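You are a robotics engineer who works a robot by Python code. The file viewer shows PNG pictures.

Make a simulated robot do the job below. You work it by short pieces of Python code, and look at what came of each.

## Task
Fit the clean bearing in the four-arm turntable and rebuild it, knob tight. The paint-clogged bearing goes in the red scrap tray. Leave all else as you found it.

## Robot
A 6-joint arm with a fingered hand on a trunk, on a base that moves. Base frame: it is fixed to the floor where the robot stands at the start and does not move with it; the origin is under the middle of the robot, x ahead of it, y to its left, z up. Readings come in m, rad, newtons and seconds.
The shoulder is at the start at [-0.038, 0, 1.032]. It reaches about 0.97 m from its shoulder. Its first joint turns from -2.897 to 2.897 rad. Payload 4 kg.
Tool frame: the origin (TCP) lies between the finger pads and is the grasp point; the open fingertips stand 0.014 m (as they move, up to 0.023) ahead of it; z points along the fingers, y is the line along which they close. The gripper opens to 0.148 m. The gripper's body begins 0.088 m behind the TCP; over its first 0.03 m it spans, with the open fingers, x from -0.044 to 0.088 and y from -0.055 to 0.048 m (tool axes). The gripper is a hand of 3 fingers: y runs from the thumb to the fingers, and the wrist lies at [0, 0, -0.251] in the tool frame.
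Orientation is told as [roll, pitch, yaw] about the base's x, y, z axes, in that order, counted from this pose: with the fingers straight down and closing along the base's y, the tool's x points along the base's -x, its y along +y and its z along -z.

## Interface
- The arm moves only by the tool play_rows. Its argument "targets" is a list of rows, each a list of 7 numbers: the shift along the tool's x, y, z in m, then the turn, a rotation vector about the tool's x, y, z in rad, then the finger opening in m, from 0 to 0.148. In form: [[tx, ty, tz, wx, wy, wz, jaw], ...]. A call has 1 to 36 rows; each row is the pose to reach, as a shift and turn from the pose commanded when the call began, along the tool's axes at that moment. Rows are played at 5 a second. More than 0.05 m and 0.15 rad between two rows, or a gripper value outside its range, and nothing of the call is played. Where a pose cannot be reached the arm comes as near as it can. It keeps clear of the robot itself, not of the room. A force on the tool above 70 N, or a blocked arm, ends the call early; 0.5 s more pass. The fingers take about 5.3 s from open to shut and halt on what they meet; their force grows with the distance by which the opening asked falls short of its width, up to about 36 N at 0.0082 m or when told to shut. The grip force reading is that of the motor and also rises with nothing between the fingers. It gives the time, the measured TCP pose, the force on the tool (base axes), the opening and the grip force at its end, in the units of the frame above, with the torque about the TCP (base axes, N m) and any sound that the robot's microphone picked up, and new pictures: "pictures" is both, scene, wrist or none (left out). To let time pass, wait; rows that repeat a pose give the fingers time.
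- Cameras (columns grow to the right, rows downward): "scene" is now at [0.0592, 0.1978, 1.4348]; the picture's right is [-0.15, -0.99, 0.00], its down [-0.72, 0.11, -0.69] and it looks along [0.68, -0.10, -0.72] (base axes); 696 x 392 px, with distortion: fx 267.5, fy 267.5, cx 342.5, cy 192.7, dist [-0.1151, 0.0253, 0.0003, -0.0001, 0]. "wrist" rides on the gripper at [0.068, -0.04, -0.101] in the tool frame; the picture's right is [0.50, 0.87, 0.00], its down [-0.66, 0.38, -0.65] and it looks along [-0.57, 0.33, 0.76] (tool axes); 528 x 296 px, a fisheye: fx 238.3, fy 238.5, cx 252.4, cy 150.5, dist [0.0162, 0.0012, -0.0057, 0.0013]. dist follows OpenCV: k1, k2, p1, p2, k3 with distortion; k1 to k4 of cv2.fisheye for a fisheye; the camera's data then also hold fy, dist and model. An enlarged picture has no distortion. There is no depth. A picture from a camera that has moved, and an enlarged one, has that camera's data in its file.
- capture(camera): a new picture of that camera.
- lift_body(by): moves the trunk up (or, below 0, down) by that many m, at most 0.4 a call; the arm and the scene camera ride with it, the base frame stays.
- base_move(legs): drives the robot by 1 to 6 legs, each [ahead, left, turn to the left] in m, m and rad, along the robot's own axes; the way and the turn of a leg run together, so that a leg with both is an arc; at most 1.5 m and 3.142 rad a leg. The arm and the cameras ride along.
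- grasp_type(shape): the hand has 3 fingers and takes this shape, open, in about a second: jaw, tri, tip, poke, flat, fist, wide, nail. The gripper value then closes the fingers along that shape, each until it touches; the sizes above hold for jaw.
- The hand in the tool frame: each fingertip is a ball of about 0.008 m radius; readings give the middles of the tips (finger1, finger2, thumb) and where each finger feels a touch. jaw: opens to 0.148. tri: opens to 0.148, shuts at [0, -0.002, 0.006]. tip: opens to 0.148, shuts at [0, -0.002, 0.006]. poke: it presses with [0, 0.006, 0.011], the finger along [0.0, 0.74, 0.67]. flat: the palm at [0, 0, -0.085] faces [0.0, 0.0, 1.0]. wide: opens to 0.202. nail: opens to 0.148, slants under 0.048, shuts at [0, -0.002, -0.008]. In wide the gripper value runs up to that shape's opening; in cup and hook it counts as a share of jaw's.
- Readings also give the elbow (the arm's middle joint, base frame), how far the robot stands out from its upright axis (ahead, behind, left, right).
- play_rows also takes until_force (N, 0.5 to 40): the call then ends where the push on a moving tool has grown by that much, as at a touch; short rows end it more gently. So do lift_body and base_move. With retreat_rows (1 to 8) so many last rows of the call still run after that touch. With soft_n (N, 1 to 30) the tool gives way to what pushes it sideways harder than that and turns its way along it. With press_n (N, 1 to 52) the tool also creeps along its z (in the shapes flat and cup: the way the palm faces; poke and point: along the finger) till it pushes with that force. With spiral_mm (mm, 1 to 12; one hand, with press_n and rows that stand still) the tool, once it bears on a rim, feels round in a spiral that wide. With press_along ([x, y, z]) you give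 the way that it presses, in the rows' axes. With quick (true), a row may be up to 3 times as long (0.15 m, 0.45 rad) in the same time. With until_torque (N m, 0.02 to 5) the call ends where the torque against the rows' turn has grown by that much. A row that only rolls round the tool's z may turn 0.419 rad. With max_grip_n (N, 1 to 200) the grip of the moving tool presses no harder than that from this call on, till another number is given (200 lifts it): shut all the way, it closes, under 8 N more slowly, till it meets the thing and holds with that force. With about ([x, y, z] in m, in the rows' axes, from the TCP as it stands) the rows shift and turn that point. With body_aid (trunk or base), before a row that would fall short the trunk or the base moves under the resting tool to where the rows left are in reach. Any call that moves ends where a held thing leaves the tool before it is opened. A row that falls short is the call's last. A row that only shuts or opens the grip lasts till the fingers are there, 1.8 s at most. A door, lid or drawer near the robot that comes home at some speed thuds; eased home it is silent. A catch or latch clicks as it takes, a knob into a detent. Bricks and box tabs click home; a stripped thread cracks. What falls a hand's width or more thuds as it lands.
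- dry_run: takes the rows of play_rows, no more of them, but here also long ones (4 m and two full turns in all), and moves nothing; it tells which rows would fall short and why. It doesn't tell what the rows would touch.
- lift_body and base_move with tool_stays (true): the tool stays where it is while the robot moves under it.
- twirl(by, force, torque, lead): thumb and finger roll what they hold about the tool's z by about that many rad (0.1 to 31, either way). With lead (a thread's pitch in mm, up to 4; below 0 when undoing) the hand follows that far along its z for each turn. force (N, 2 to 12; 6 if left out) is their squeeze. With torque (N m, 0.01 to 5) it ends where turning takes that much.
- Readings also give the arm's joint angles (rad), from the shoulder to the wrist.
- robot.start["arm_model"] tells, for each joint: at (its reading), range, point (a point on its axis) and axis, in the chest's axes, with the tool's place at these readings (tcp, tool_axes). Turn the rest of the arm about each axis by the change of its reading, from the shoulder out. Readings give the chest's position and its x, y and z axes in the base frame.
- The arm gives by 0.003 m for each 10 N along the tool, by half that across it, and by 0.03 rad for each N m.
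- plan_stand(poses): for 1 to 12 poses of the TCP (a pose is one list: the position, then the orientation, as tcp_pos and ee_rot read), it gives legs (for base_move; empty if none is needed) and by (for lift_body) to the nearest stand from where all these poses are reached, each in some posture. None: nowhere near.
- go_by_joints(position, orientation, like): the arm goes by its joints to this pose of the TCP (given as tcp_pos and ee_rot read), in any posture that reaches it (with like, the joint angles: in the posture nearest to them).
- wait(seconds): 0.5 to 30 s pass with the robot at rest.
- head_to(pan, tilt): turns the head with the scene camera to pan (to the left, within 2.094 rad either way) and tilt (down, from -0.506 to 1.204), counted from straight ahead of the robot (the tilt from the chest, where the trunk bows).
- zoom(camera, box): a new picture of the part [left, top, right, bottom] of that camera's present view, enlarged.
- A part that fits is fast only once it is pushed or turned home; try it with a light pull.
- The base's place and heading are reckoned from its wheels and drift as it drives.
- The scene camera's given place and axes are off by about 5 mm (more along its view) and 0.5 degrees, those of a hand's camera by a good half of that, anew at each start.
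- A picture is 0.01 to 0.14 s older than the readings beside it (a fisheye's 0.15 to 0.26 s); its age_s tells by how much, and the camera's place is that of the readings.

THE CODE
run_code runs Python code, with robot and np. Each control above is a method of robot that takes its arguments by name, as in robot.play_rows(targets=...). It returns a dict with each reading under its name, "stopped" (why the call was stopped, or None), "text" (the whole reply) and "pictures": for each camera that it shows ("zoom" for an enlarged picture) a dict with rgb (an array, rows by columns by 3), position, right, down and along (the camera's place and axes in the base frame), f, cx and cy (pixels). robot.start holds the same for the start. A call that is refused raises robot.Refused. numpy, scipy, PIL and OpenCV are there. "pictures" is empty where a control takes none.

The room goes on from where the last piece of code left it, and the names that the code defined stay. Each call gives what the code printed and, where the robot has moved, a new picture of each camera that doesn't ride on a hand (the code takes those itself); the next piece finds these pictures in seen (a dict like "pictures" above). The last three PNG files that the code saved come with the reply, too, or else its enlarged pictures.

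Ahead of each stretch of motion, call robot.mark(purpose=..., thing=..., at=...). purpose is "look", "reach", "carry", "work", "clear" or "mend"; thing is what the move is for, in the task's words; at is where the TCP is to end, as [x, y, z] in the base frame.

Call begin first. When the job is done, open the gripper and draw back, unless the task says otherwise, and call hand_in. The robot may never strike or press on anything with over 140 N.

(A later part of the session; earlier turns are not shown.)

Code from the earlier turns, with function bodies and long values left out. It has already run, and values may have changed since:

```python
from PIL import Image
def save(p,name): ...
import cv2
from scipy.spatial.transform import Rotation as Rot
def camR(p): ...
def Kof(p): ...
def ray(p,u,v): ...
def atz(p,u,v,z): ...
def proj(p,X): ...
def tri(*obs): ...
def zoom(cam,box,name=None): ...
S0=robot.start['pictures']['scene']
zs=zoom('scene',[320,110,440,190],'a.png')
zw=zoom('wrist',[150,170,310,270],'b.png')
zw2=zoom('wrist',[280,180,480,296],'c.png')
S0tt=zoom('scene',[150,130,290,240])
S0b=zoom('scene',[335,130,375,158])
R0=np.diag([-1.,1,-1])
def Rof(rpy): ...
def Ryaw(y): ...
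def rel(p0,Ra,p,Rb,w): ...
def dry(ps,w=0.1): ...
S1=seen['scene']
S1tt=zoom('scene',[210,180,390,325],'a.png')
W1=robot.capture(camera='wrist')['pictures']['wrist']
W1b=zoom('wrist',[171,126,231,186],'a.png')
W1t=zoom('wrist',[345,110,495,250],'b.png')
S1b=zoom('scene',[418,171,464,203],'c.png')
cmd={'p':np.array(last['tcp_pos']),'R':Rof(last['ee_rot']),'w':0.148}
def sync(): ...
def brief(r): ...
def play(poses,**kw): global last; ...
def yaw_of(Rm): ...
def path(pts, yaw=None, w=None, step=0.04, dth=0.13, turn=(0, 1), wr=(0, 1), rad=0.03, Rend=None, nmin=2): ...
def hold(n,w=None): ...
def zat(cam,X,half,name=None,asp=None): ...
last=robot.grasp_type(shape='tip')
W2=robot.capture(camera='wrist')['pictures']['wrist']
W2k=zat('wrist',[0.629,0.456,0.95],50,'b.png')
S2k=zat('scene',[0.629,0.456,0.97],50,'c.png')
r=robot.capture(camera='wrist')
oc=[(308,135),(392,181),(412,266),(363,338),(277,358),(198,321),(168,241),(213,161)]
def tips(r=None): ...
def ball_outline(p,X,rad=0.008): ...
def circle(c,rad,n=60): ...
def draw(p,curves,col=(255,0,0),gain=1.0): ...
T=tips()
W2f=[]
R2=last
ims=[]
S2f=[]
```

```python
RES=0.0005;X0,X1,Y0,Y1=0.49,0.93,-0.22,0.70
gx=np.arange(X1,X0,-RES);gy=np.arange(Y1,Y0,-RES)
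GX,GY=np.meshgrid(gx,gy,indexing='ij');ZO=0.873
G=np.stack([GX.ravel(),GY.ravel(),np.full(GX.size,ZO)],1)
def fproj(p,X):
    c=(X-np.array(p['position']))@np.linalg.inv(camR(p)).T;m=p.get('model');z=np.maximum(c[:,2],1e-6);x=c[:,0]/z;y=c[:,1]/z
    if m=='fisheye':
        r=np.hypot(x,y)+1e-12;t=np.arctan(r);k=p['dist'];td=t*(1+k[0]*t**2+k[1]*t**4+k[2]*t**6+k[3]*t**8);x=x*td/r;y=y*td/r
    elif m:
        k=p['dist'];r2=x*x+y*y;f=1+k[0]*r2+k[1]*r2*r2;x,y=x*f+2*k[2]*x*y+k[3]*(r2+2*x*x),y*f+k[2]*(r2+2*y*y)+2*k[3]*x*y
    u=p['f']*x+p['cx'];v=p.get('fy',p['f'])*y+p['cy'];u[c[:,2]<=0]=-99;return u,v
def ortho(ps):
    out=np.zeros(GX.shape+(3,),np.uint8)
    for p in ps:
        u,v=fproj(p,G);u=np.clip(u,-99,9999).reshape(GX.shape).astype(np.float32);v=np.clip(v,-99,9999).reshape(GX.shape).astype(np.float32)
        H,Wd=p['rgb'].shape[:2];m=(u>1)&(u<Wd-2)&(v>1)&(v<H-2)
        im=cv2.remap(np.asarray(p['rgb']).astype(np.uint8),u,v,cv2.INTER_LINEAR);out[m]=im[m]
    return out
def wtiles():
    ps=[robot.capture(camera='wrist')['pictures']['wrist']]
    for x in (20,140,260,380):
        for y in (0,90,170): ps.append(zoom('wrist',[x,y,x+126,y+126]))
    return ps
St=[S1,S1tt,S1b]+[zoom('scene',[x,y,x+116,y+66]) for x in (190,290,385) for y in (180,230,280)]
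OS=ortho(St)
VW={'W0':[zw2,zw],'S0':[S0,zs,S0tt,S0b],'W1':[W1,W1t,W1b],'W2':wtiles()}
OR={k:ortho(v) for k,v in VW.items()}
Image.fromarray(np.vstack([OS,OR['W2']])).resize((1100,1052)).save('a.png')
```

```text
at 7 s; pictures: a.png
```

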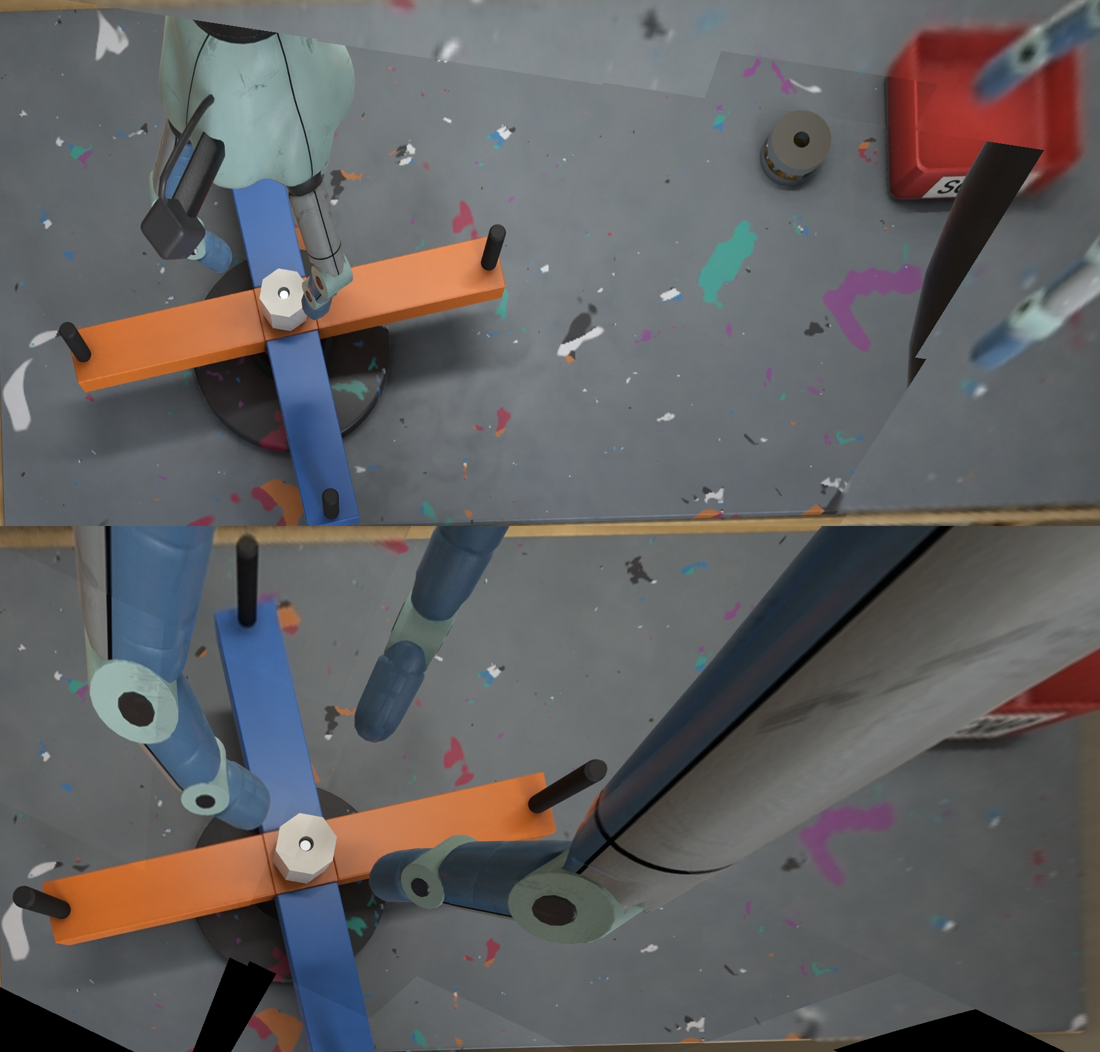

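```python
from scipy.optimize import least_squares
def hp(im):
    f=im.astype(np.float32);return cv2.GaussianBlur(f,(0,0),1.5)-cv2.GaussianBlur(f,(0,0),14)
HS=hp(OS)
mask=np.ones(GX.shape,np.uint8)*255
sc=GX.shape[1]/1100
for poly in [[(130,0),(370,0),(370,230),(520,205),(530,320),(410,340),(380,440),(380,526),(290,526),(270,465),(190,410),(60,410),(45,305),(180,300),(130,250)],[(740,100),(845,95),(845,200),(740,200)],[(875,0),(1100,0),(1100,526),(850,526),(930,230),(875,215)]]:
    cv2.fillPoly(mask,[np.int32(np.array(poly)*sc)],0)
mask[:30]=0;mask[-45:]=0
F=cv2.goodFeaturesToTrack(np.linalg.norm(HS,axis=2),200,0.01,22,mask=mask,blockSize=9)[:,0].astype(int)
def match(Oim,h=20,s=44,thr=0.8):
    Hh=hp(Oim);out={}
    for i,(u,v) in enumerate(F):
        if v<h or u<h or v+h>=HS.shape[0] or u+h>=HS.shape[1]: continue
        t=HS[v-h:v+h+1,u-h:u+h+1];a=max(0,v-h-s);b=max(0,u-h-s)
        m=cv2.matchTemplate(Hh[a:v+h+s+1,b:u+h+s+1],t,cv2.TM_CCOEFF_NORMED);_,mx,_,(x,y)=cv2.minMaxLoc(m)
        if mx>thr and 0<x<m.shape[1]-1 and 0<y<m.shape[0]-1:
            dx=.5*(m[y,x-1]-m[y,x+1])/(m[y,x-1]-2*mx+m[y,x+1]);dy=.5*(m[y-1,x]-m[y+1,x])/(m[y-1,x]-2*mx+m[y+1,x])
            out[i]=np.array([X1-(a+y+dy+h)*RES,Y1-(b+x+dx+h)*RES,ZO])
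    return out
FP=np.array([[X1-v*RES,Y1-u*RES,ZO] for u,v in F])
def inl(m):
    ks=list(m)
    if len(ks)<6: return m
    Hm,ok=cv2.findHomography(FP[ks,:2]*1000,np.array([m[k][:2] for k in ks])*1000,cv2.RANSAC,1.0)
    return {k:m[k] for k,o in zip(ks,ok[:,0]) if o}
W0={'position':np.array([0.2808,-0.2288,1.176]),'right':np.array([-0.5007,0.8656,0.0005]),'down':np.array([0.655,0.3785,0.6541]),'along':np.array([0.566,0.3279,-0.7565])}
VIEWS={'S1':dict(cam='s',p=S1,odo=0,m={i:FP[i] for i in range(len(F))})}
for k,p in dict(W0=W0,S0=S0,W1=W1,W2=VW['W2'][0]).items():
    VIEWS[k]=dict(cam=k[0].lower(),p=p,odo=int(k[1]=='0'),m=inl(match(OR[k])));print(k,len(VIEWS[k]['m']))
def corr_ray(full,o,d,par):
    C=camR(full);return o+C@par[:3],(C@Rot.from_rotvec(par[3:]).as_matrix()@np.linalg.inv(C)@d.T).T
def ba():
    def res(x):
        pts={}
        for k,V in VIEWS.items():
            ks=list(V['m'])
            if not ks: continue
            o=np.array(V['p']['position']);d=np.array([V['m'][i] for i in ks])-o
            o,d=corr_ray(V['p'],o,d,x[:6] if V['cam']=='w' else x[6:12])
            P=o+d*((x[12]-o[2])/d[:,2])[:,None]
            if V['odo']: P=P@Rot.from_rotvec([0,0,x[15]]).as_matrix().T+[x[13],x[14],0]
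            sg=0.0002+0.001*np.sum(d*d,1)/abs(d[:,2])*(2 if V['odo'] else 1)
            for i,q,s in zip(ks,P,sg): pts.setdefault(i,[]).append((q[:2],s))
        out=[]
        for i,l in pts.items():
            if len(l)>1:
                w=np.array([1/s**2 for q,s in l]);m=(np.array([q for q,s in l])*w[:,None]).sum(0)/w.sum()
                out+=[(q-m)/s for q,s in l]
        return np.r_[np.concatenate(out),x[:3]/0.002,x[3:6]/0.004,x[6:9]/0.004,x[9:12]/0.007,x[13:15]/0.005,x[15]/0.008]
    x0=np.zeros(16);x0[12]=ZO
    s=least_squares(res,x0,x_scale=0.003);cov=np.linalg.inv(s.jac.T@s.jac)
    print('rms',np.sqrt(np.mean(s.fun**2)));print(s.x);print(np.sqrt(np.diag(cov)));return s.x
CAL=ba()
```

```text
W0 71
S0 126
W1 68
W2 65
rms 0.2064840939870547
[ 0.0023  0.001   0.0004 -0.0003 -0.0013 -0.0052  0.0005  0.0014  0.0008
 -0.0051 -0.0064  0.001   0.8673 -0.0014 -0.0051 -0.0019]
[0.0012 0.0017 0.0016 0.0007 0.0015 0.0018 0.0018 0.0017 0.0023 0.0012
 0.0018 0.0018 0.002  0.0009 0.0011 0.0011]
at 7 s; pictures: none, as the robot has not moved
```

```python
def fix(p,full,cam):
    par=CAL[:6] if cam[0]=='w' else CAL[6:12];C=camR(full);M=C@Rot.from_rotvec(par[3:]).as_matrix()@np.linalg.inv(C)
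    q=dict(p);q['position']=np.array(p['position'])+C@par[:3]
    for k in ('right','down','along'): q[k]=M@np.array(p[k])
    q['raw']=(p,full,cam);return q
def cap(cam,name=None):
    p=robot.capture(camera=cam)['pictures'][cam]
    if name: save(p,name)
    return fix(p,p,cam)
def zc(cam,X,half,name=None):
    full=robot.capture(camera=cam)['pictures'][cam];return fix(zat(cam,X,half,name),full,cam)
w=fix(W2k,W2,'w');s=fix(S2k,S1,'s')
print(tri((w,291.5,253.5),(s,358.5,215.5)))
for z in (0.942,0.944,0.946,0.948):
    K=np.array([atz(w,*uv,z) for uv in oc]);c=K.mean(0);print(c,np.linalg.norm(K-c,axis=1).mean())
print(np.degrees(np.arctan2(*(K-c)[:,1::-1].T)))
print('lap corners',tri((w,317,12),(s,322,310)),tri((w,469,214),(s,293,216)),tri((w,108,178),(s,433,259)))
print('knob foot',tri((w,307,91),(s,335,284)),tri((w,217,115),(s,374,284)))
print('bearing',tri((fix(W1b,W1,'w'),272.5,285),(fix(S1b,S1,'s'),357,170)))
```

```text
(array([0.6327, 0.4603, 0.9425]), [1.7804646400550844e-05, 1.7804646400584573e-05])
[0.633  0.4602 0.942 ] 0.018188659412330353
[0.632  0.4606 0.944 ] 0.01795672558498513
[0.631 0.461 0.946] 0.017724791757639927
[0.6301 0.4615 0.948 ] 0.01749285793029473
[ 147.8032  103.4735   58.4743   12.7226  -32.0161  -76.782  -121.922
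 -167.6957]
lap corners (array([0.6082, 0.4758, 0.9252]), [4.0171422256659914e-05, 4.017142225689397e-05]) (array([0.6461, 0.4849, 0.9272]), [0.0003853047806774291, 0.00038530478067735457]) (array([0.6156, 0.4376, 0.9334]), [0.0017684846930635712, 0.0017684846930635194])
knob foot (array([0.6167, 0.4705, 0.9275]), [0.00044812994462830593, 0.00044812994462833195]) (array([0.6137, 0.4572, 0.9289]), [0.0004050565552419442, 0.00040505655524177215])
bearing (array([0.7964, 0.0461, 0.884 ]), [0.0001815095225293952, 0.00018150952252926934])
at 7 s; pictures: none, as the robot has not moved
```

```python
ZT=0.8675;HUB=np.array([0.6325,0.4604])
sync()
robot.mark(purpose='reach',thing='knob',at=[0.6325,0.4604,0.945])
play(path([[*HUB,0.975],[*HUB,0.945]],yaw=-0.969,w=0.048,step=0.015,turn=(0,0.6)),until_force=5)
S3=zc('scene',[*HUB,0.94],32,'a.png');W3=zc('wrist',[*HUB,0.94],80,'b.png')
```

```text
time_s: 9.1 | tcp_pos: [0.6319, 0.4589, 0.9456] | ee_rot: [0.001, 0.003, -0.971] | contact_force: [0.2, -0.3, -0.3] | ft_torque: [0.0, -0.01, 0.02] | width: 0.0484 | gripper_force: 0.0 | fingertips: [[0.0271, 0.0164, 0.0056], [-0.027, 0.0158, 0.0043], [0.0, -0.0315, 0.0055]] | joint angles: [-0.553, 0.26, 0.0, 1.742, -0.113, 0.981, 0.003] | joints allow a turn about the tool's z of: [2.967, -2.967]
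at 9 s; pictures: scene, a.png, b.png
```

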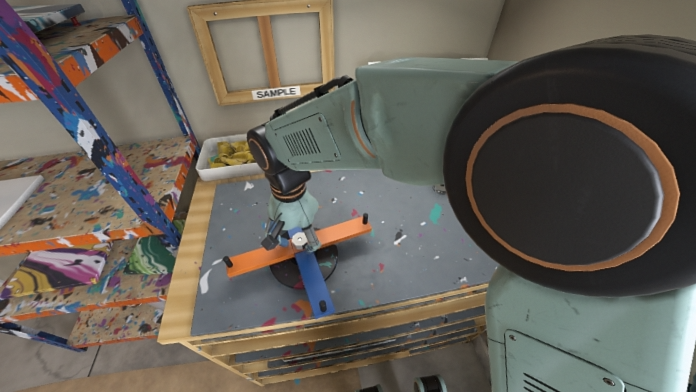

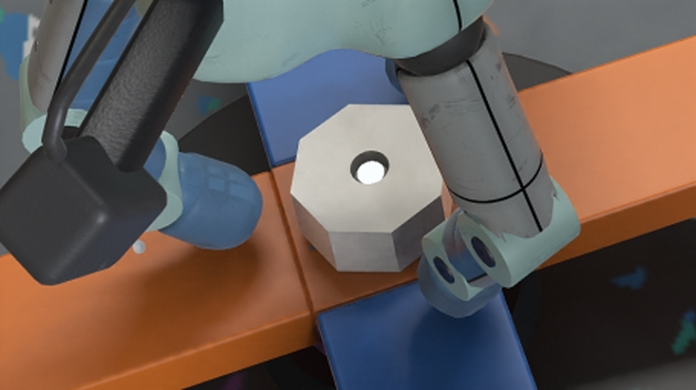

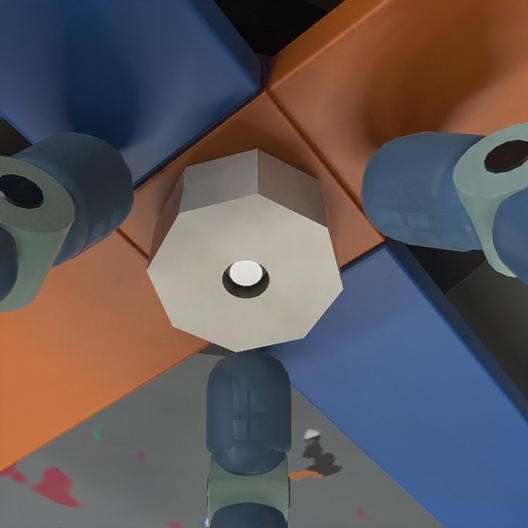

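```python
oc3=[(258,194),(327,226),(343,288),(305,338),(237,351),(172,326),(147,269),(182,213)]
print(tri((W3,246,279.5),(S3,369.5,168.5)),tri((W3,246,279.5),(w,291.5,253.5)))
for z in (0.940,0.942,0.944,0.946):
    K=np.array([atz(W3,*uv,z) for uv in oc3]);c=K.mean(0);print(c,np.linalg.norm(K-c,axis=1).mean())
print(robot.twirl.__doc__)
```

```text
(array([0.6306, 0.4603, 0.9454]), [0.0005593625153509587, 0.0005593625153508892]) (array([0.63  , 0.4612, 0.9477]), [0.000340500152787552, 0.00034050015278752995])
[0.6349 0.4584 0.94  ] 0.018419917391383295
[0.6336 0.4591 0.942 ] 0.018074836442006574
[0.6322 0.4598 0.944 ] 0.01772975549262986
[0.6309 0.4604 0.946 ] 0.01738467454325314
None
at 9 s; pictures: none, as the robot has not moved
```

```python
Sbase0=zc('scene',[*HUB,0.90],60)
robot.mark(purpose='work',thing='knob',at=[0.632,0.46,0.955])
last=robot.twirl(by=-6.28,force=8,torque=0.8,lead=-1.5);print(last['text']);sync()
S4=zc('scene',[*HUB,0.94],32,'a.png');W4=zc('wrist',[*HUB,0.94],80,'b.png');Sb=zc('scene',[*HUB,0.90],60,'c.png')
```

```text
time_s: 39.5
tcp_pos: [0.6321, 0.4581, 0.949]
ee_rot: [0.003, 0.004, -0.966]
contact_force: [-0.8, -0.2, 0.1]
mean force: [-0.31, -0.48, -0.38]
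ft_torque: [0.02, -0.01, 0.01]
width: 0.0391
gripper_force: 0.1
shape: tip
fingertips: [[0.0244, 0.0139, 0.0053], [-0.0261, 0.0141, 0.0055], [-0.0003, -0.028, 0.0058]]
joint angles: [-0.552, 0.257, 0.0, 1.744, -0.113, 0.983, -0.002]
elbow: [0.3793, 0.2867, 1.3582]
trunk travel left (down, up): [-0.183, 0.134]
robot x, y, heading: [0.2355, 0.2167, -0.003]
stands out: [0.459, 0.312, 0.346, 0.26]
chest position: [0.1704, 0.2162, 1.0385]
chest axes: [[0.9827, -0.0041, -0.1849], [0.0042, 1.0, 0.0], [0.1849, -0.0008, 0.9828]]
head pan, tilt: [-0.148, 0.81]
fingers rolled: -6.283
strokes: 4
at 40 s; pictures: scene, a.png, b.png, c.png
```

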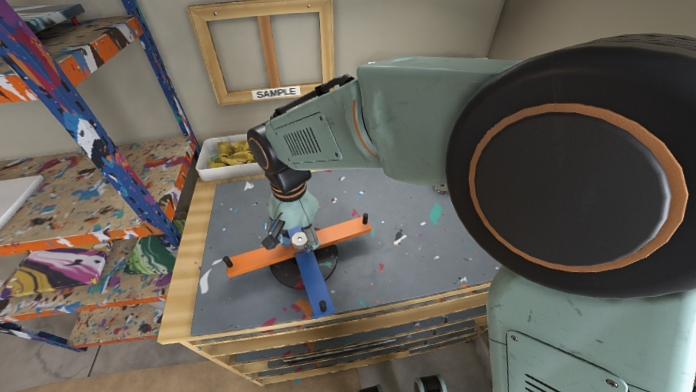

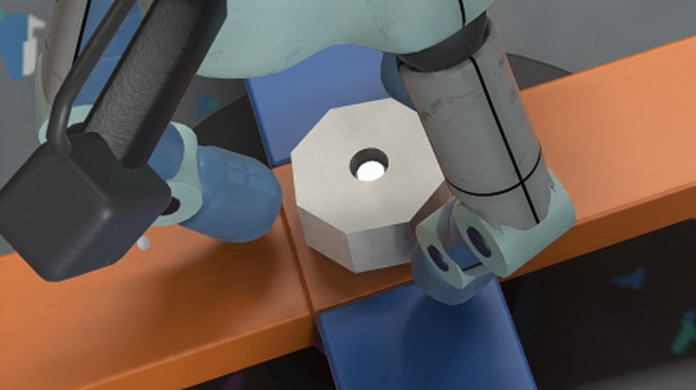

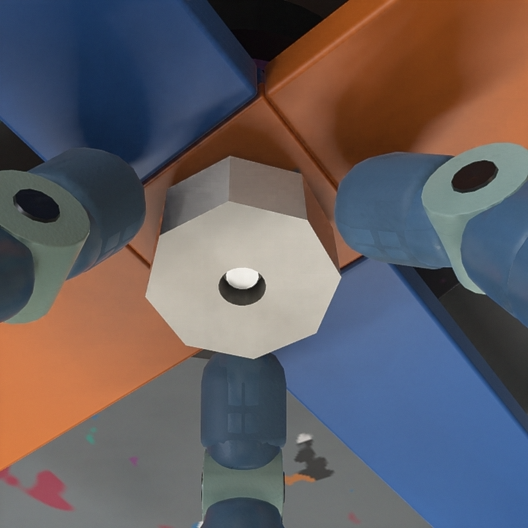

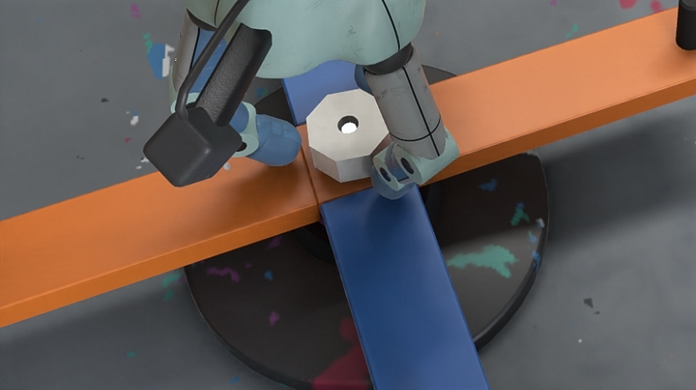

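```python
oc4=[(229,201),(306,219),(340,278),(317,334),(253,358),(186,346),(146,296),(160,234)]
for z in (0.944,0.946,0.948):
    K=np.array([atz(W4,*uv,z) for uv in oc4]);c=K.mean(0);print(c,np.linalg.norm(K-c,axis=1).mean())
print(np.degrees(np.arctan2(*(K-c)[:,1::-1].T))%45)
def onaxis(p,u,v,xy=None):
    xy=HUB if xy is None else xy
    o,d=ray(p,u,v);t=((xy-o[:2])@d[:2])/(d[:2]@d[:2]);return o+t*d
print(onaxis(S3,369.5,168.5),onaxis(S4,369,164.5),onaxis(S3,370,172.5))
print(atz(W3,268,90,0.9275),atz(W4,263,96,0.9275))
a=np.asarray(S3['rgb'])[90:290,270:470];b=np.asarray(S4['rgb'])[90:290,270:470]
Image.fromarray(np.hstack([a,b]).astype(np.uint8)).resize((1600,800),Image.BICUBIC).save('a.png')
Image.fromarray(np.hstack([Sbase0['rgb'],Sb['rgb']]).astype(np.uint8)).save('b.png')
```

```text
[0.6335 0.4585 0.944 ] 0.018329872544771975
[0.6321 0.4592 0.946 ] 0.017982915703584592
[0.6307 0.4599 0.948 ] 0.017635958862397223
[26.5811 27.8236 26.378  26.5041 26.5298 27.5246 26.6452 25.8815]
[0.6325 0.4606 0.9417] [0.6325 0.4605 0.9433] [0.6325 0.4607 0.9401]
[0.6085 0.4752 0.9275] [0.6083 0.4744 0.9275]
at 40 s; pictures: a.png, b.png
```

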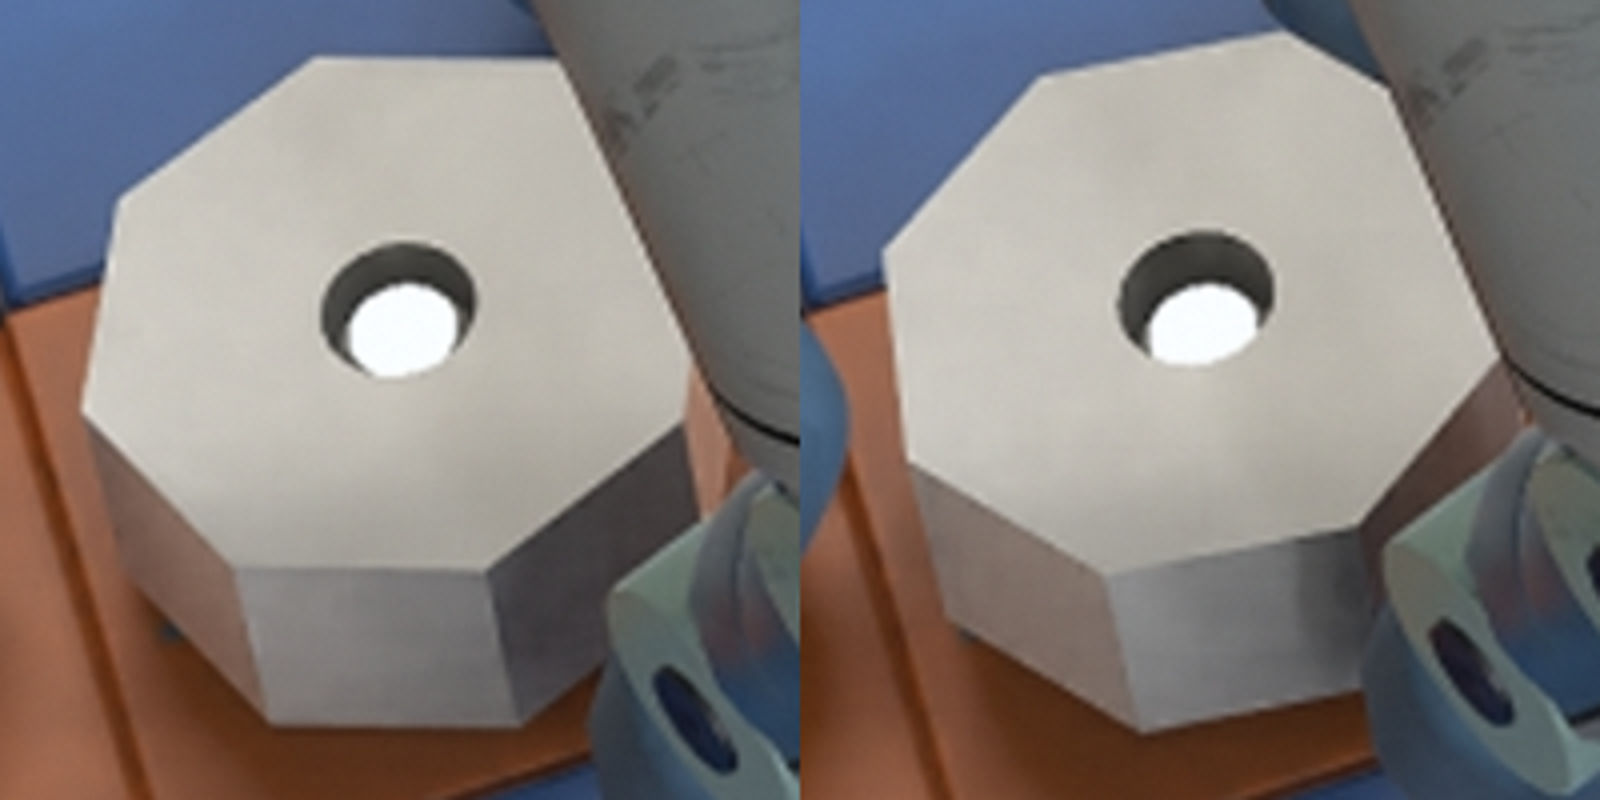

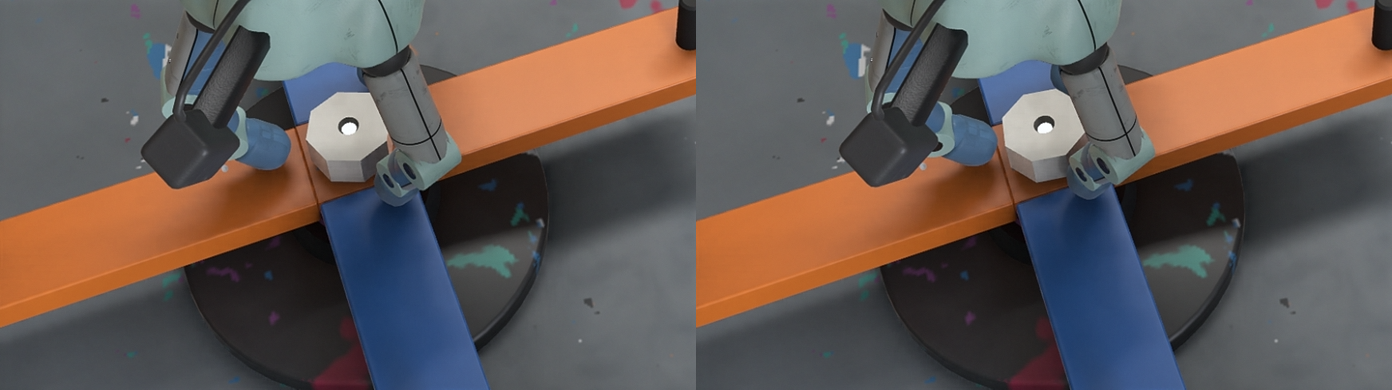

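```python
AM=robot.start['arm_model']
def fk(r):
    q=np.array(r['joint angles'])-np.array(AM['at']);p=np.array(AM['tcp']);Rm=np.array(AM['tool_axes']).T
    for i in range(6,-1,-1):
        a=np.array(AM['axis'][i])
        if not a.any(): continue
        M=Rot.from_rotvec(a/np.linalg.norm(a)*q[i]).as_matrix();c=np.array(AM['point'][i]);p=c+M@(p-c);Rm=M@Rm
    C=np.array(r['chest axes']).T
    return np.array(r['chest position'])+C@p,Rot.from_matrix(C@Rm@R0).as_euler('xyz')
print(last['joint angles'],fk(last),fk(R2))
robot.mark(purpose='work',thing='knob',at=[0.632,0.46,0.952])
last=robot.twirl(by=-18.85,force=8,lead=-1.25);brief(last);print(fk(last))
S5=zc('scene',[*HUB,0.94],32,'a.png');W5=zc('wrist',[*HUB,0.945],80,'b.png')
```

```text
[-0.552, 0.257, 0.0, 1.744, -0.113, 0.983, -0.002] (array([0.6323, 0.4573, 0.9482]), array([ 0.0019,  0.0029, -0.9659])) (array([0.6279, 0.4561, 0.9983]), array([-0.0051, -0.0033, -0.9713]))
time_s: 92.7 | tcp_pos: [0.6338, 0.4592, 0.9548] | ee_rot: [0.003, 0.005, 1.653] | contact_force: [0.2, 0.3, -0.1] | ft_torque: [0.02, -0.01, 0.04] | width: 0.0291 | gripper_force: 8.4 | fingertips: [[0.0187, 0.0113, 0.0062], [-0.0196, 0.0104, 0.0047], [-0.0001, -0.0212, 0.0056]] | touch: [[0.0133, 0.0076, 0.0056], [-0.0136, 0.0092, 0.0059], [0.0013, -0.0175, 0.0059]] | joint angles: [-0.557, 0.255, 0.0, 1.724, -0.12, 1.012, -2.615] | fingers rolled: -15.184 | strokes: 6 | stopped: it has come off its thread and is still held
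(array([0.6334, 0.4579, 0.9556]), array([0.0024, 0.0055, 1.6537]))
at 93 s; pictures: scene, a.png, b.png
```

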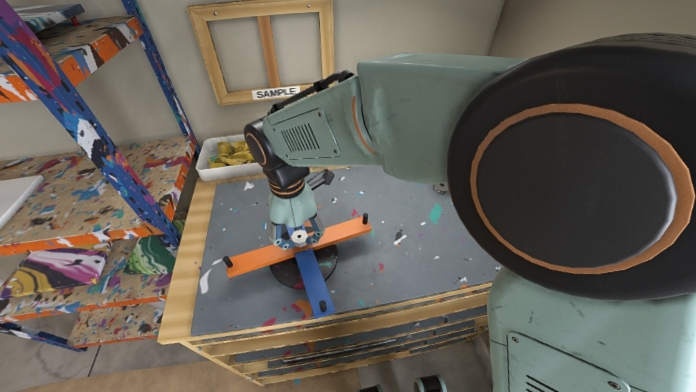

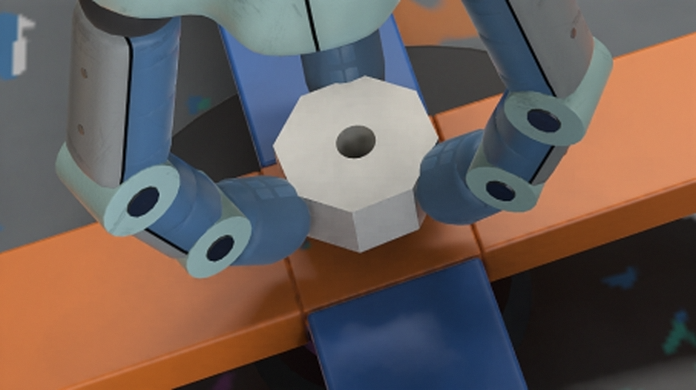

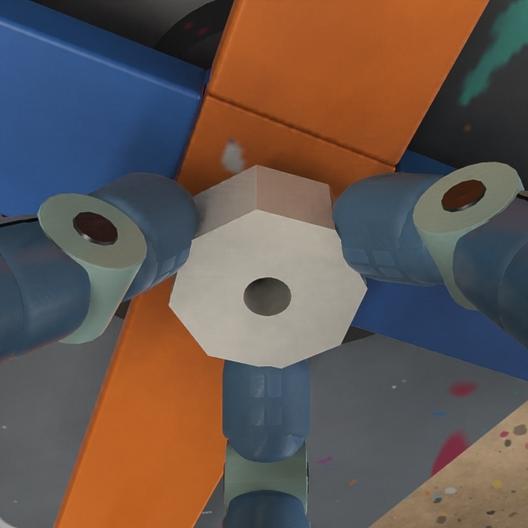

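```python
print(onaxis(S5,355.5,141.5),tri((W5,267.5,296),(S5,355.5,141.5)))
R5=last
def sync():
    p,e=fk(last);cmd['p']=(np.array(last['tcp_pos'])+p+[0,0.001,0])/2;cmd['R']=Rof(last['ee_rot'])
sync();cmd['w']=0.0
KP=np.array([0.72,0.18])
robot.mark(purpose='carry',thing='knob',at=[*KP,0.886])
p=cmd['p'].copy()
play(path([p+[0,0,0.018]],step=0.007),until_force=6,max_grip_n=10)
S6=zc('scene',[*HUB,0.95],32,'a.png');W6=zc('wrist',cmd['p']-[0,0,0.01],80,'b.png')
```

```text
[0.6325 0.4604 0.9524] (array([0.6308, 0.4596, 0.9542]), [0.0006942871721890566, 0.0006942871721891949])
time_s: 93.8 | tcp_pos: [0.633, 0.4601, 0.9733] | ee_rot: [0.001, 0.005, 1.653] | contact_force: [-0.8, -0.3, -0.5] | ft_torque: [-0.02, 0.02, 0.0] | width: 0.0288 | gripper_force: 9.4 | fingertips: [[0.0187, 0.0113, 0.0062], [-0.0189, 0.0108, 0.005], [-0.0001, -0.0212, 0.0056]] | touch: [[0.0141, 0.0082, 0.0061], [-0.0136, 0.0097, 0.0058], [0.0008, -0.0169, 0.0056]] | joint angles: [-0.562, 0.234, 0.0, 1.696, -0.117, 1.059, -2.615] | joints allow a turn about the tool's z of: [5.585, -0.349]
at 94 s; pictures: scene, a.png, b.png
```

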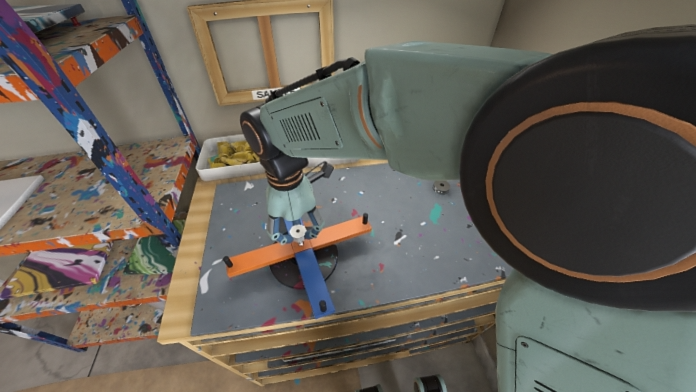

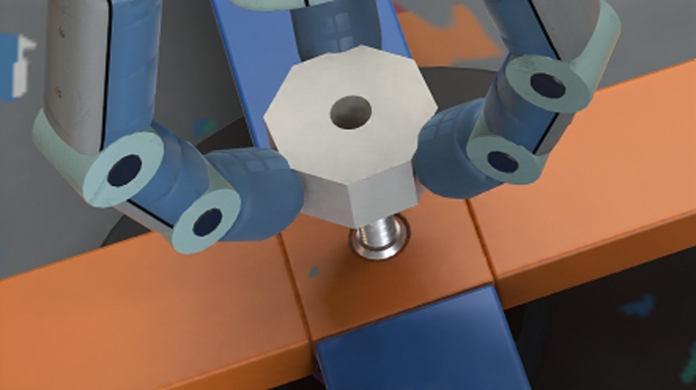

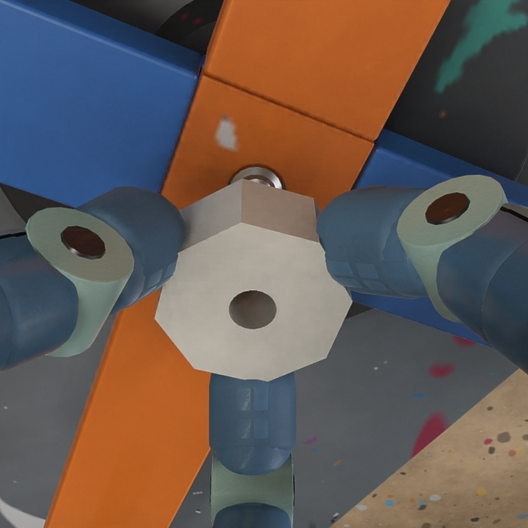

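```python
p=cmd['p'].copy()
play(path([[p[0]+0.004,p[1]-0.012,1.0],[0.70,0.25,1.0],[*KP,0.94],[*KP,0.895]],yaw=0.15,step=0.045,dth=0.14,turn=(0.0,0.97),rad=0.04))
play(path([[*KP,0.881]],step=0.003),until_force=2)
W7=zc('wrist',cmd['p']-[0,0,0.005],80,'b.png');S7=zc('scene',[*HUB,0.93],25,'a.png')
```

```text
time_s: 97.3 | tcp_pos: [0.7205, 0.1792, 0.8955] | ee_rot: [0.002, 0.0, 0.146] | contact_force: [-0.7, -0.7, -0.3] | ft_torque: [-0.03, 0.0, 0.02] | width: 0.0293 | gripper_force: 9.9 | fingertips: [[0.0187, 0.0113, 0.0062], [-0.0201, 0.0107, 0.0047], [-0.0001, -0.0212, 0.0056]] | touch: [[0.0144, 0.0086, 0.0064], [-0.0144, 0.0102, 0.0043], [0.0005, -0.017, 0.0056]] | joint angles: [0.073, 0.365, 0.0, 1.691, 0.021, 0.901, -1.806] | joints allow a turn about the tool's z of: [4.712, -1.222]
time_s: 98.9 | tcp_pos: [0.7199, 0.1802, 0.8854] | ee_rot: [0.004, 0.0, 0.146] | contact_force: [0.2, 0.9, 1.4] | ft_torque: [0.01, -0.02, 0.02] | width: 0.0297 | gripper_force: 9.8 | fingertips: [[0.0187, 0.0113, 0.0062], [-0.0201, 0.0107, 0.0047], [-0.0001, -0.0212, 0.0056]] | touch: [[0.0143, 0.0087, 0.0056], [-0.0141, 0.0099, 0.0048], [0.0009, -0.0162, 0.0066]] | joint angles: [0.072, 0.379, 0.0, 1.7, 0.021, 0.878, -1.806] | joints allow a turn about the tool's z of: [4.712, -1.222] | stopped in row 6: the force on the tool changed by as much as was asked; the commanded pose now lies on the row's line, as far along as the tool got
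at 99 s; pictures: scene, b.png, a.png
```

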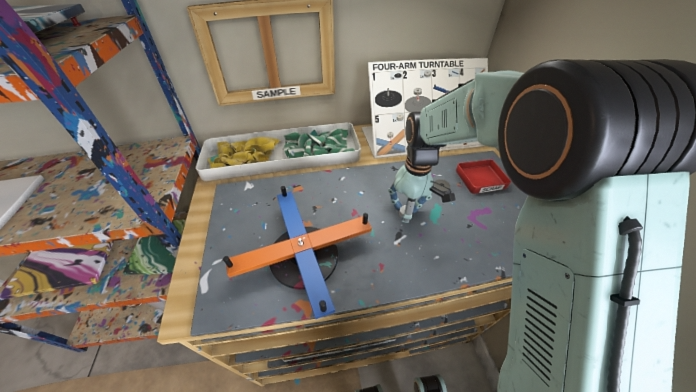

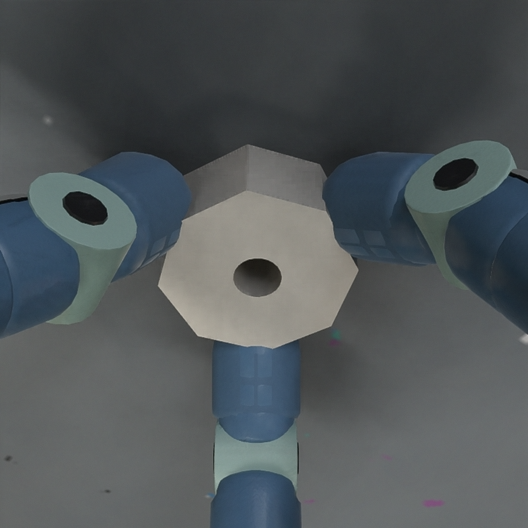

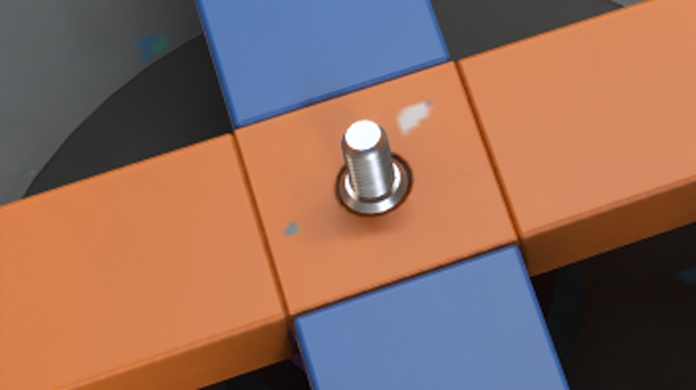

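```python
cmd['p']=np.array([*KP,0.885]);cmd['R']=Ryaw(0.15)
OFFS=[]
def play(poses,**kw):
    global last
    rows=[rel(cmd['p'],cmd['R'],p,Rb,w) for p,Rb,w in poses];p0=cmd['p'].copy()
    last=robot.play_rows(targets=rows,**kw)
    cmd['w']=poses[-1][2];m=(np.array(last['tcp_pos'])+fk(last)[0]+[0,0.001,0])/2
    if 'press_n' in kw or 'soft_n' in kw: sync()
    elif last['stopped'] and "row's line" in last['text']:
        import re
        i=int(re.search(r'stopped in row (\d+)',last['text']).group(1))-1
        a=p0 if i==0 else np.array(poses[i-1][0]);d=np.array(poses[i][0])-a
        if d@d>1e-10: cmd['p']=a+d*((m-a)@d)/(d@d);cmd['R']=poses[i][1]
        else: sync()
    elif last['stopped']: sync()
    else:
        cmd['p']=np.array(poses[-1][0],float);cmd['R']=poses[-1][1];OFFS.append(np.array(last['tcp_pos'])-cmd['p'])
    brief(last);print('   cmd',cmd['p'],'fk',fk(last)[0]); return last
S8=zc('scene',[*HUB,0.93],100,'a.png')
S8=fix(zoom('scene',[210,180,390,325],'a.png'),seen['scene'],'s')
ZA=0.9265
o1=atz(S8,161,249,ZA);o2=atz(S8,538,123,ZA);b1=atz(S8,443,340,ZA);b2=atz(S8,332,29,ZA);b3=atz(S8,392,357,ZA)
print(o1,o2,np.linalg.norm(o2-o1),np.arctan2(*(o2-o1)[1::-1]));print(b1,b2,np.linalg.norm(b2-b1),np.arctan2(*(b2-b1)[1::-1]),np.linalg.norm(b3-b1))
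print(onaxis(S7,374,183),onaxis(S7,364,135),np.linalg.norm(atz(S7,335,186,ZA)-atz(S7,413,180,ZA)))
print([atz(S7,*uv,ZA) for uv in [(234,130),(456,62),(521,241),(288,316)]])
```

```text
[0.5751 0.6169 0.9265] [0.6488 0.2959 0.9265] 0.3293005446694114 -1.345075158674738
[0.473  0.4055 0.9265] [0.7967 0.4793 0.9265] 0.3320536772190755 0.22410517397618898 0.03760572124304571
[0.6325 0.4604 0.925 ] [0.6325 0.4604 0.9401] 0.013627299422370039
[array([0.6463, 0.4845, 0.9265]), array([0.6549, 0.4446, 0.9265]), array([0.6159, 0.4356, 0.9265]), array([0.6072, 0.4759, 0.9265])]
at 99 s; pictures: a.png
```

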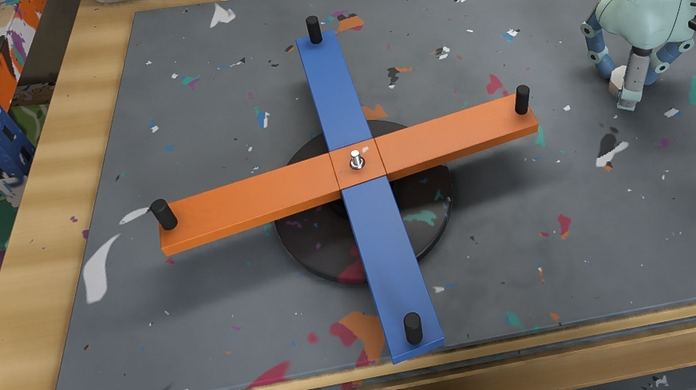

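```python
YO=-1.346;YB=0.2245
def uv_(y): return np.array([np.cos(y),np.sin(y)]),np.array([-np.sin(y),np.cos(y)])
uo,vo=uv_(YO);ub,vb=uv_(YB)
robot.mark(purpose='clear',thing='knob',at=[*KP,0.92])
play(hold(1,0.046))
g=HUB+0.077*uo+0.0105*vo
robot.mark(purpose='reach',thing='orange arm',at=[*g,0.928])
play(path([[*KP,0.995],[*g,0.995],[*g,0.952]],yaw=YO,w=0.074,step=0.04,dth=0.14,turn=(0.08,0.92),wr=(0,0.6),rad=0.04))
W8=cap('wrist','a.png');S9=zc('scene',[*g,0.93],45,'b.png');W8h=zc('wrist',[*HUB,0.93],40,'c.png')
```

```text
time_s: 99.9 | tcp_pos: [0.7199, 0.1802, 0.885] | ee_rot: [0.004, 0.0, 0.146] | contact_force: [0.0, 0.8, -0.7] | mean force: [0.25, -0.04, 0.89] | ft_torque: [0.0, 0.01, -0.01] | width: 0.0467 | gripper_force: 0.0 | fingertips: [[0.0272, 0.0155, 0.0056], [-0.0268, 0.016, 0.0063], [-0.0004, -0.0308, 0.0057]] | joint angles: [0.072, 0.379, 0.0, 1.702, 0.021, 0.876, -1.806] | joints allow a turn about the tool's z of: [4.712, -1.222]
   cmd [0.72  0.18  0.885] fk [0.7204 0.1791 0.8858]
time_s: 103.4 | tcp_pos: [0.66, 0.3878, 0.9519] | ee_rot: [-0.004, -0.003, -1.35] | contact_force: [0.1, -1.0, -0.1] | ft_torque: [0.0, 0.0, -0.02] | width: 0.0735 | gripper_force: 0.1 | fingertips: [[0.0393, 0.0215, 0.0064], [-0.0396, 0.0216, 0.0061], [-0.0007, -0.0441, 0.0062]] | joint angles: [-0.391, 0.232, 0.0, 1.749, -0.086, 0.995, 0.206] | joints allow a turn about the tool's z of: [2.793, -3.142]
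   cmd [0.6599 0.3877 0.952 ] fk [0.6599 0.3867 0.9527]
at 103 s; pictures: scene, a.png, b.png, c.png
```

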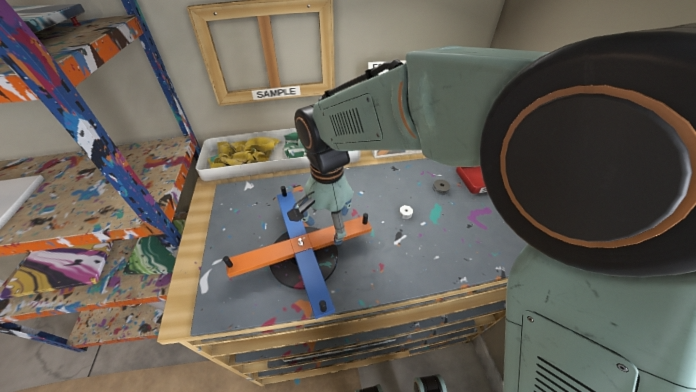

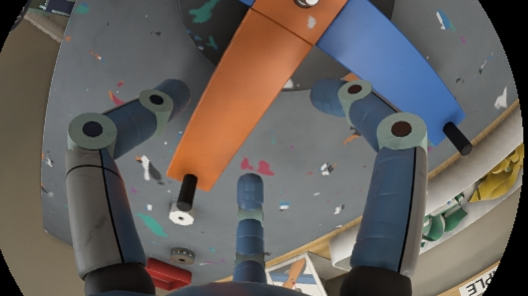

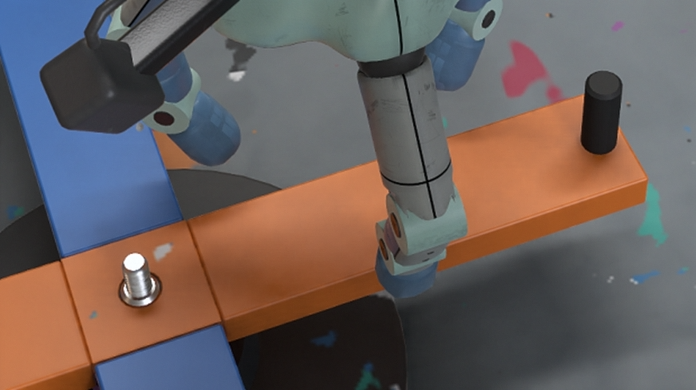

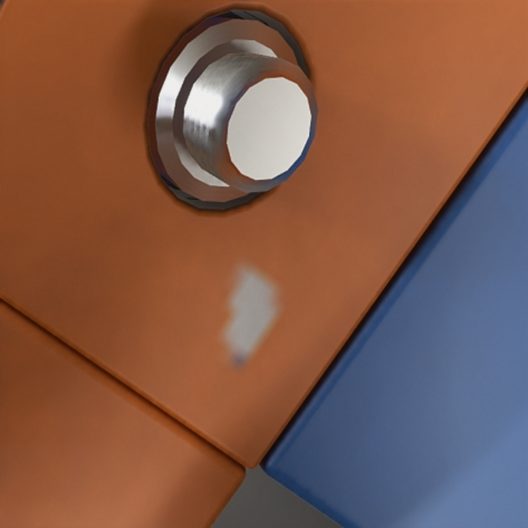

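```python
def intool(X,r=None):
    r=r or last;return (np.array(X)-np.array(r['tcp_pos']))@Rof(r['ee_rot'])
print(atz(W8h,268,128,0.940),atz(W8h,229,108,0.926),tri((W8h,268,128),(S9,135,262)))
print('corner',intool(atz(W8h,252,468,ZA)),'hub',intool(atz(W8h,229,108,0.926)))
print([intool(atz(W8,*uv,ZA)) for uv in [(167,176),(208,191),(251,8)]])
print(tri((W8,167,176),(S9,647,180)))
```

```text
[0.6334 0.4604 0.94  ] [0.633  0.4605 0.926 ] (array([0.6338, 0.4605, 0.9383]), [5.33827782137116e-05, 5.3382778213596115e-05])
corner [0.0568 0.0092 0.0252] hub [ 0.0769 -0.0103  0.0257]
[array([-0.0854, -0.028 ,  0.0258]), array([-0.0841,  0.0089,  0.0256]), array([ 0.0562, -0.0301,  0.0254])]
(array([0.6517, 0.2946, 0.9227]), [0.0008437223153407519, 0.0008437223153408475])
at 103 s; pictures: none, as the robot has not moved
```

```python
g=HUB+0.076*uo+0.0105*vo
play(path([[*g,0.928]],step=0.008),until_force=4)
if not last['stopped']:
    g2=HUB+0.071*uo+0.010*vo
    play([(np.r_[g2,0.928],cmd['R'],0.061),(np.r_[g2,0.928],cmd['R'],0.047),(np.r_[g2,0.928],cmd['R'],0.047),(np.r_[g2,0.928],cmd['R'],0.047)],max_grip_n=30)
W9=cap('wrist','a.png');S10=zc('scene',[*g,0.93],45,'b.png');W9h=zc('wrist',[*HUB,0.93],50,'c.png')
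```

```text
time_s: 104.7 | tcp_pos: [0.659, 0.3876, 0.9278] | ee_rot: [-0.004, -0.003, -1.35] | contact_force: [0.1, 0.1, 0.3] | ft_torque: [0.03, -0.03, 0.01] | width: 0.0735 | gripper_force: 0.0 | fingertips: [[0.0393, 0.0215, 0.0064], [-0.0396, 0.0216, 0.0061], [-0.0007, -0.0441, 0.0062]] | joint angles: [-0.387, 0.262, 0.0, 1.78, -0.089, 0.932, 0.208] | joints allow a turn about the tool's z of: [2.793, -3.142]
   cmd [0.6597 0.3887 0.928 ] fk [0.6601 0.3866 0.9284]
time_s: 106.4 | tcp_pos: [0.6586, 0.3941, 0.9285] | ee_rot: [-0.004, -0.003, -1.35] | contact_force: [0.5, -0.3, 1.0] | mean force: [-0.11, 0.07, -0.07] | ft_torque: [-0.01, 0.03, -0.04] | width: 0.0484 | gripper_force: 4.2 | fingertips: [[0.0192, 0.0145, 0.0034], [-0.0207, 0.0156, 0.0034], [0.0, -0.036, 0.0056]] | touch: [[0.0189, 0.0094, 0.0032], [-0.0198, 0.0095, 0.0037], [0.0002, -0.0308, 0.0058]] | joint angles: [-0.4, 0.262, 0.0, 1.78, -0.091, 0.934, 0.222] | joints allow a turn about the tool's z of: [2.793, -3.142]
   cmd [0.6581 0.3934 0.928 ] fk [0.6575 0.3922 0.9289]
at 106 s; pictures: scene, a.png, b.png, c.png
```

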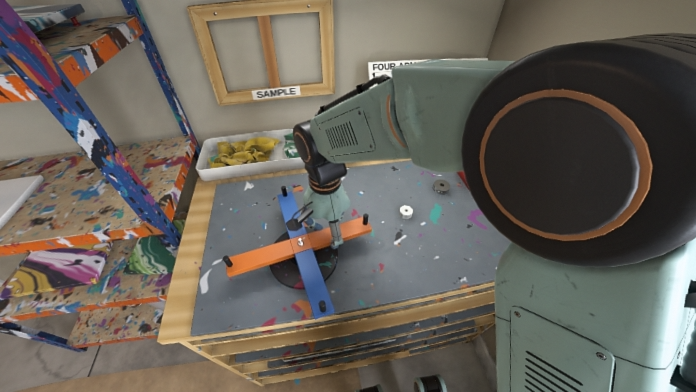

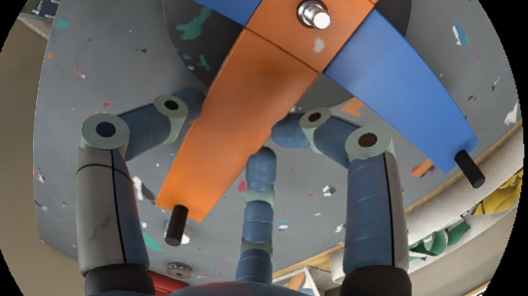

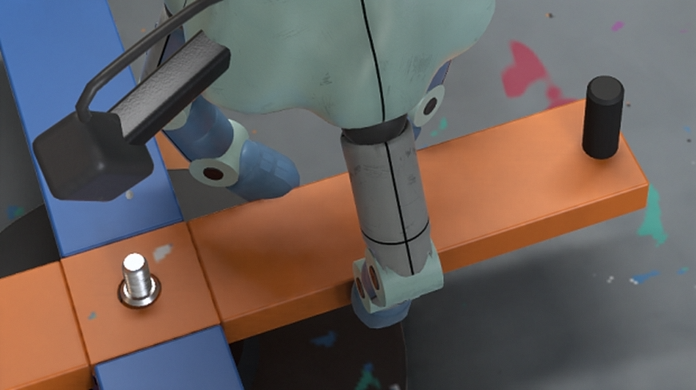

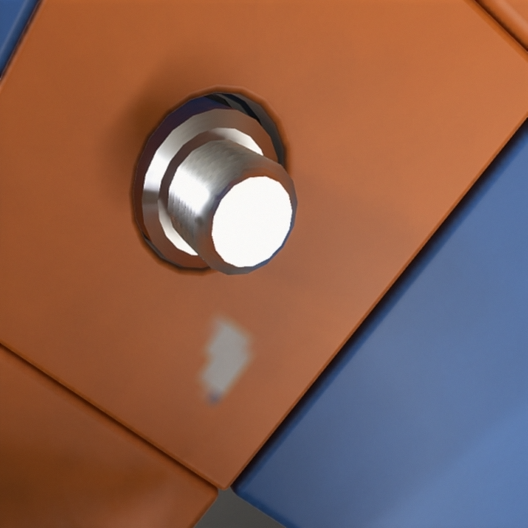

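```python
g3=HUB+0.068*uo+0.011*vo
robot.mark(purpose='mend',thing='orange arm',at=[*g3,0.924])
play(hold(1,0.062))
play([(np.r_[(g2+g3)/2,0.926],cmd['R'],0.062),(np.r_[g3,0.924],cmd['R'],0.062)],until_force=4)
if not last['stopped']:
    play(hold(3,0.0),max_grip_n=14)
W9=cap('wrist','a.png');S10=zc('scene',[*g,0.93],45,'b.png');W9h=zc('wrist',cmd['p'],70,'c.png')
```

```text
time_s: 107.7 | tcp_pos: [0.6585, 0.3941, 0.9284] | ee_rot: [-0.002, -0.003, -1.35] | contact_force: [0.3, -0.1, -0.4] | mean force: [-0.04, 0.15, 0.35] | ft_torque: [-0.02, 0.0, 0.03] | width: 0.0624 | gripper_force: 0.1 | fingertips: [[0.0325, 0.021, 0.0058], [-0.0336, 0.0205, 0.0066], [0.0002, -0.0394, 0.0061]] | joint angles: [-0.4, 0.262, 0.0, 1.78, -0.091, 0.932, 0.222] | joints allow a turn about the tool's z of: [2.793, -3.142]
   cmd [0.6581 0.3934 0.928 ] fk [0.6579 0.3924 0.9289]
time_s: 108.6 | tcp_pos: [0.6578, 0.3958, 0.9236] | ee_rot: [-0.002, 0.002, -1.349] | contact_force: [0.5, -1.1, 2.4] | ft_torque: [0.12, -0.01, -0.03] | width: 0.0625 | gripper_force: 0.0 | fingertips: [[0.032, 0.0201, 0.0053], [-0.0329, 0.0187, 0.0064], [0.0002, -0.0394, 0.0061]] | touch: [[0.0493, 0.025, -0.0034], -, -] | joint angles: [-0.403, 0.271, 0.0, 1.78, -0.089, 0.922, 0.225] | joints allow a turn about the tool's z of: [2.793, -3.142]
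   cmd [0.6584 0.3966 0.924 ] fk [0.6585 0.395  0.9247]
time_s: 111.1 | tcp_pos: [0.6576, 0.3958, 0.9239] | ee_rot: [-0.004, 0.0, -1.349] | contact_force: [1.7, 0.1, -0.3] | mean force: [0.53, -0.23, 0.68] | ft_torque: [0.05, 0.04, -0.06] | width: 0.0456 | gripper_force: 14.0 | fingertips: [[0.0158, 0.0123, 0.0019], [-0.0141, 0.0122, 0.0036], [-0.0001, -0.0379, 0.0063]] | touch: [[0.0157, 0.0071, 0.003], [-0.0136, 0.007, 0.0038], [0.0, -0.0335, 0.0068]] | joint angles: [-0.405, 0.274, 0.0, 1.778, -0.093, 0.923, 0.229] | joints allow a turn about the tool's z of: [2.793, -3.142]
   cmd [0.6584 0.3966 0.924 ] fk [0.6588 0.3956 0.9237]
at 111 s; pictures: scene, a.png, b.png, c.png
```

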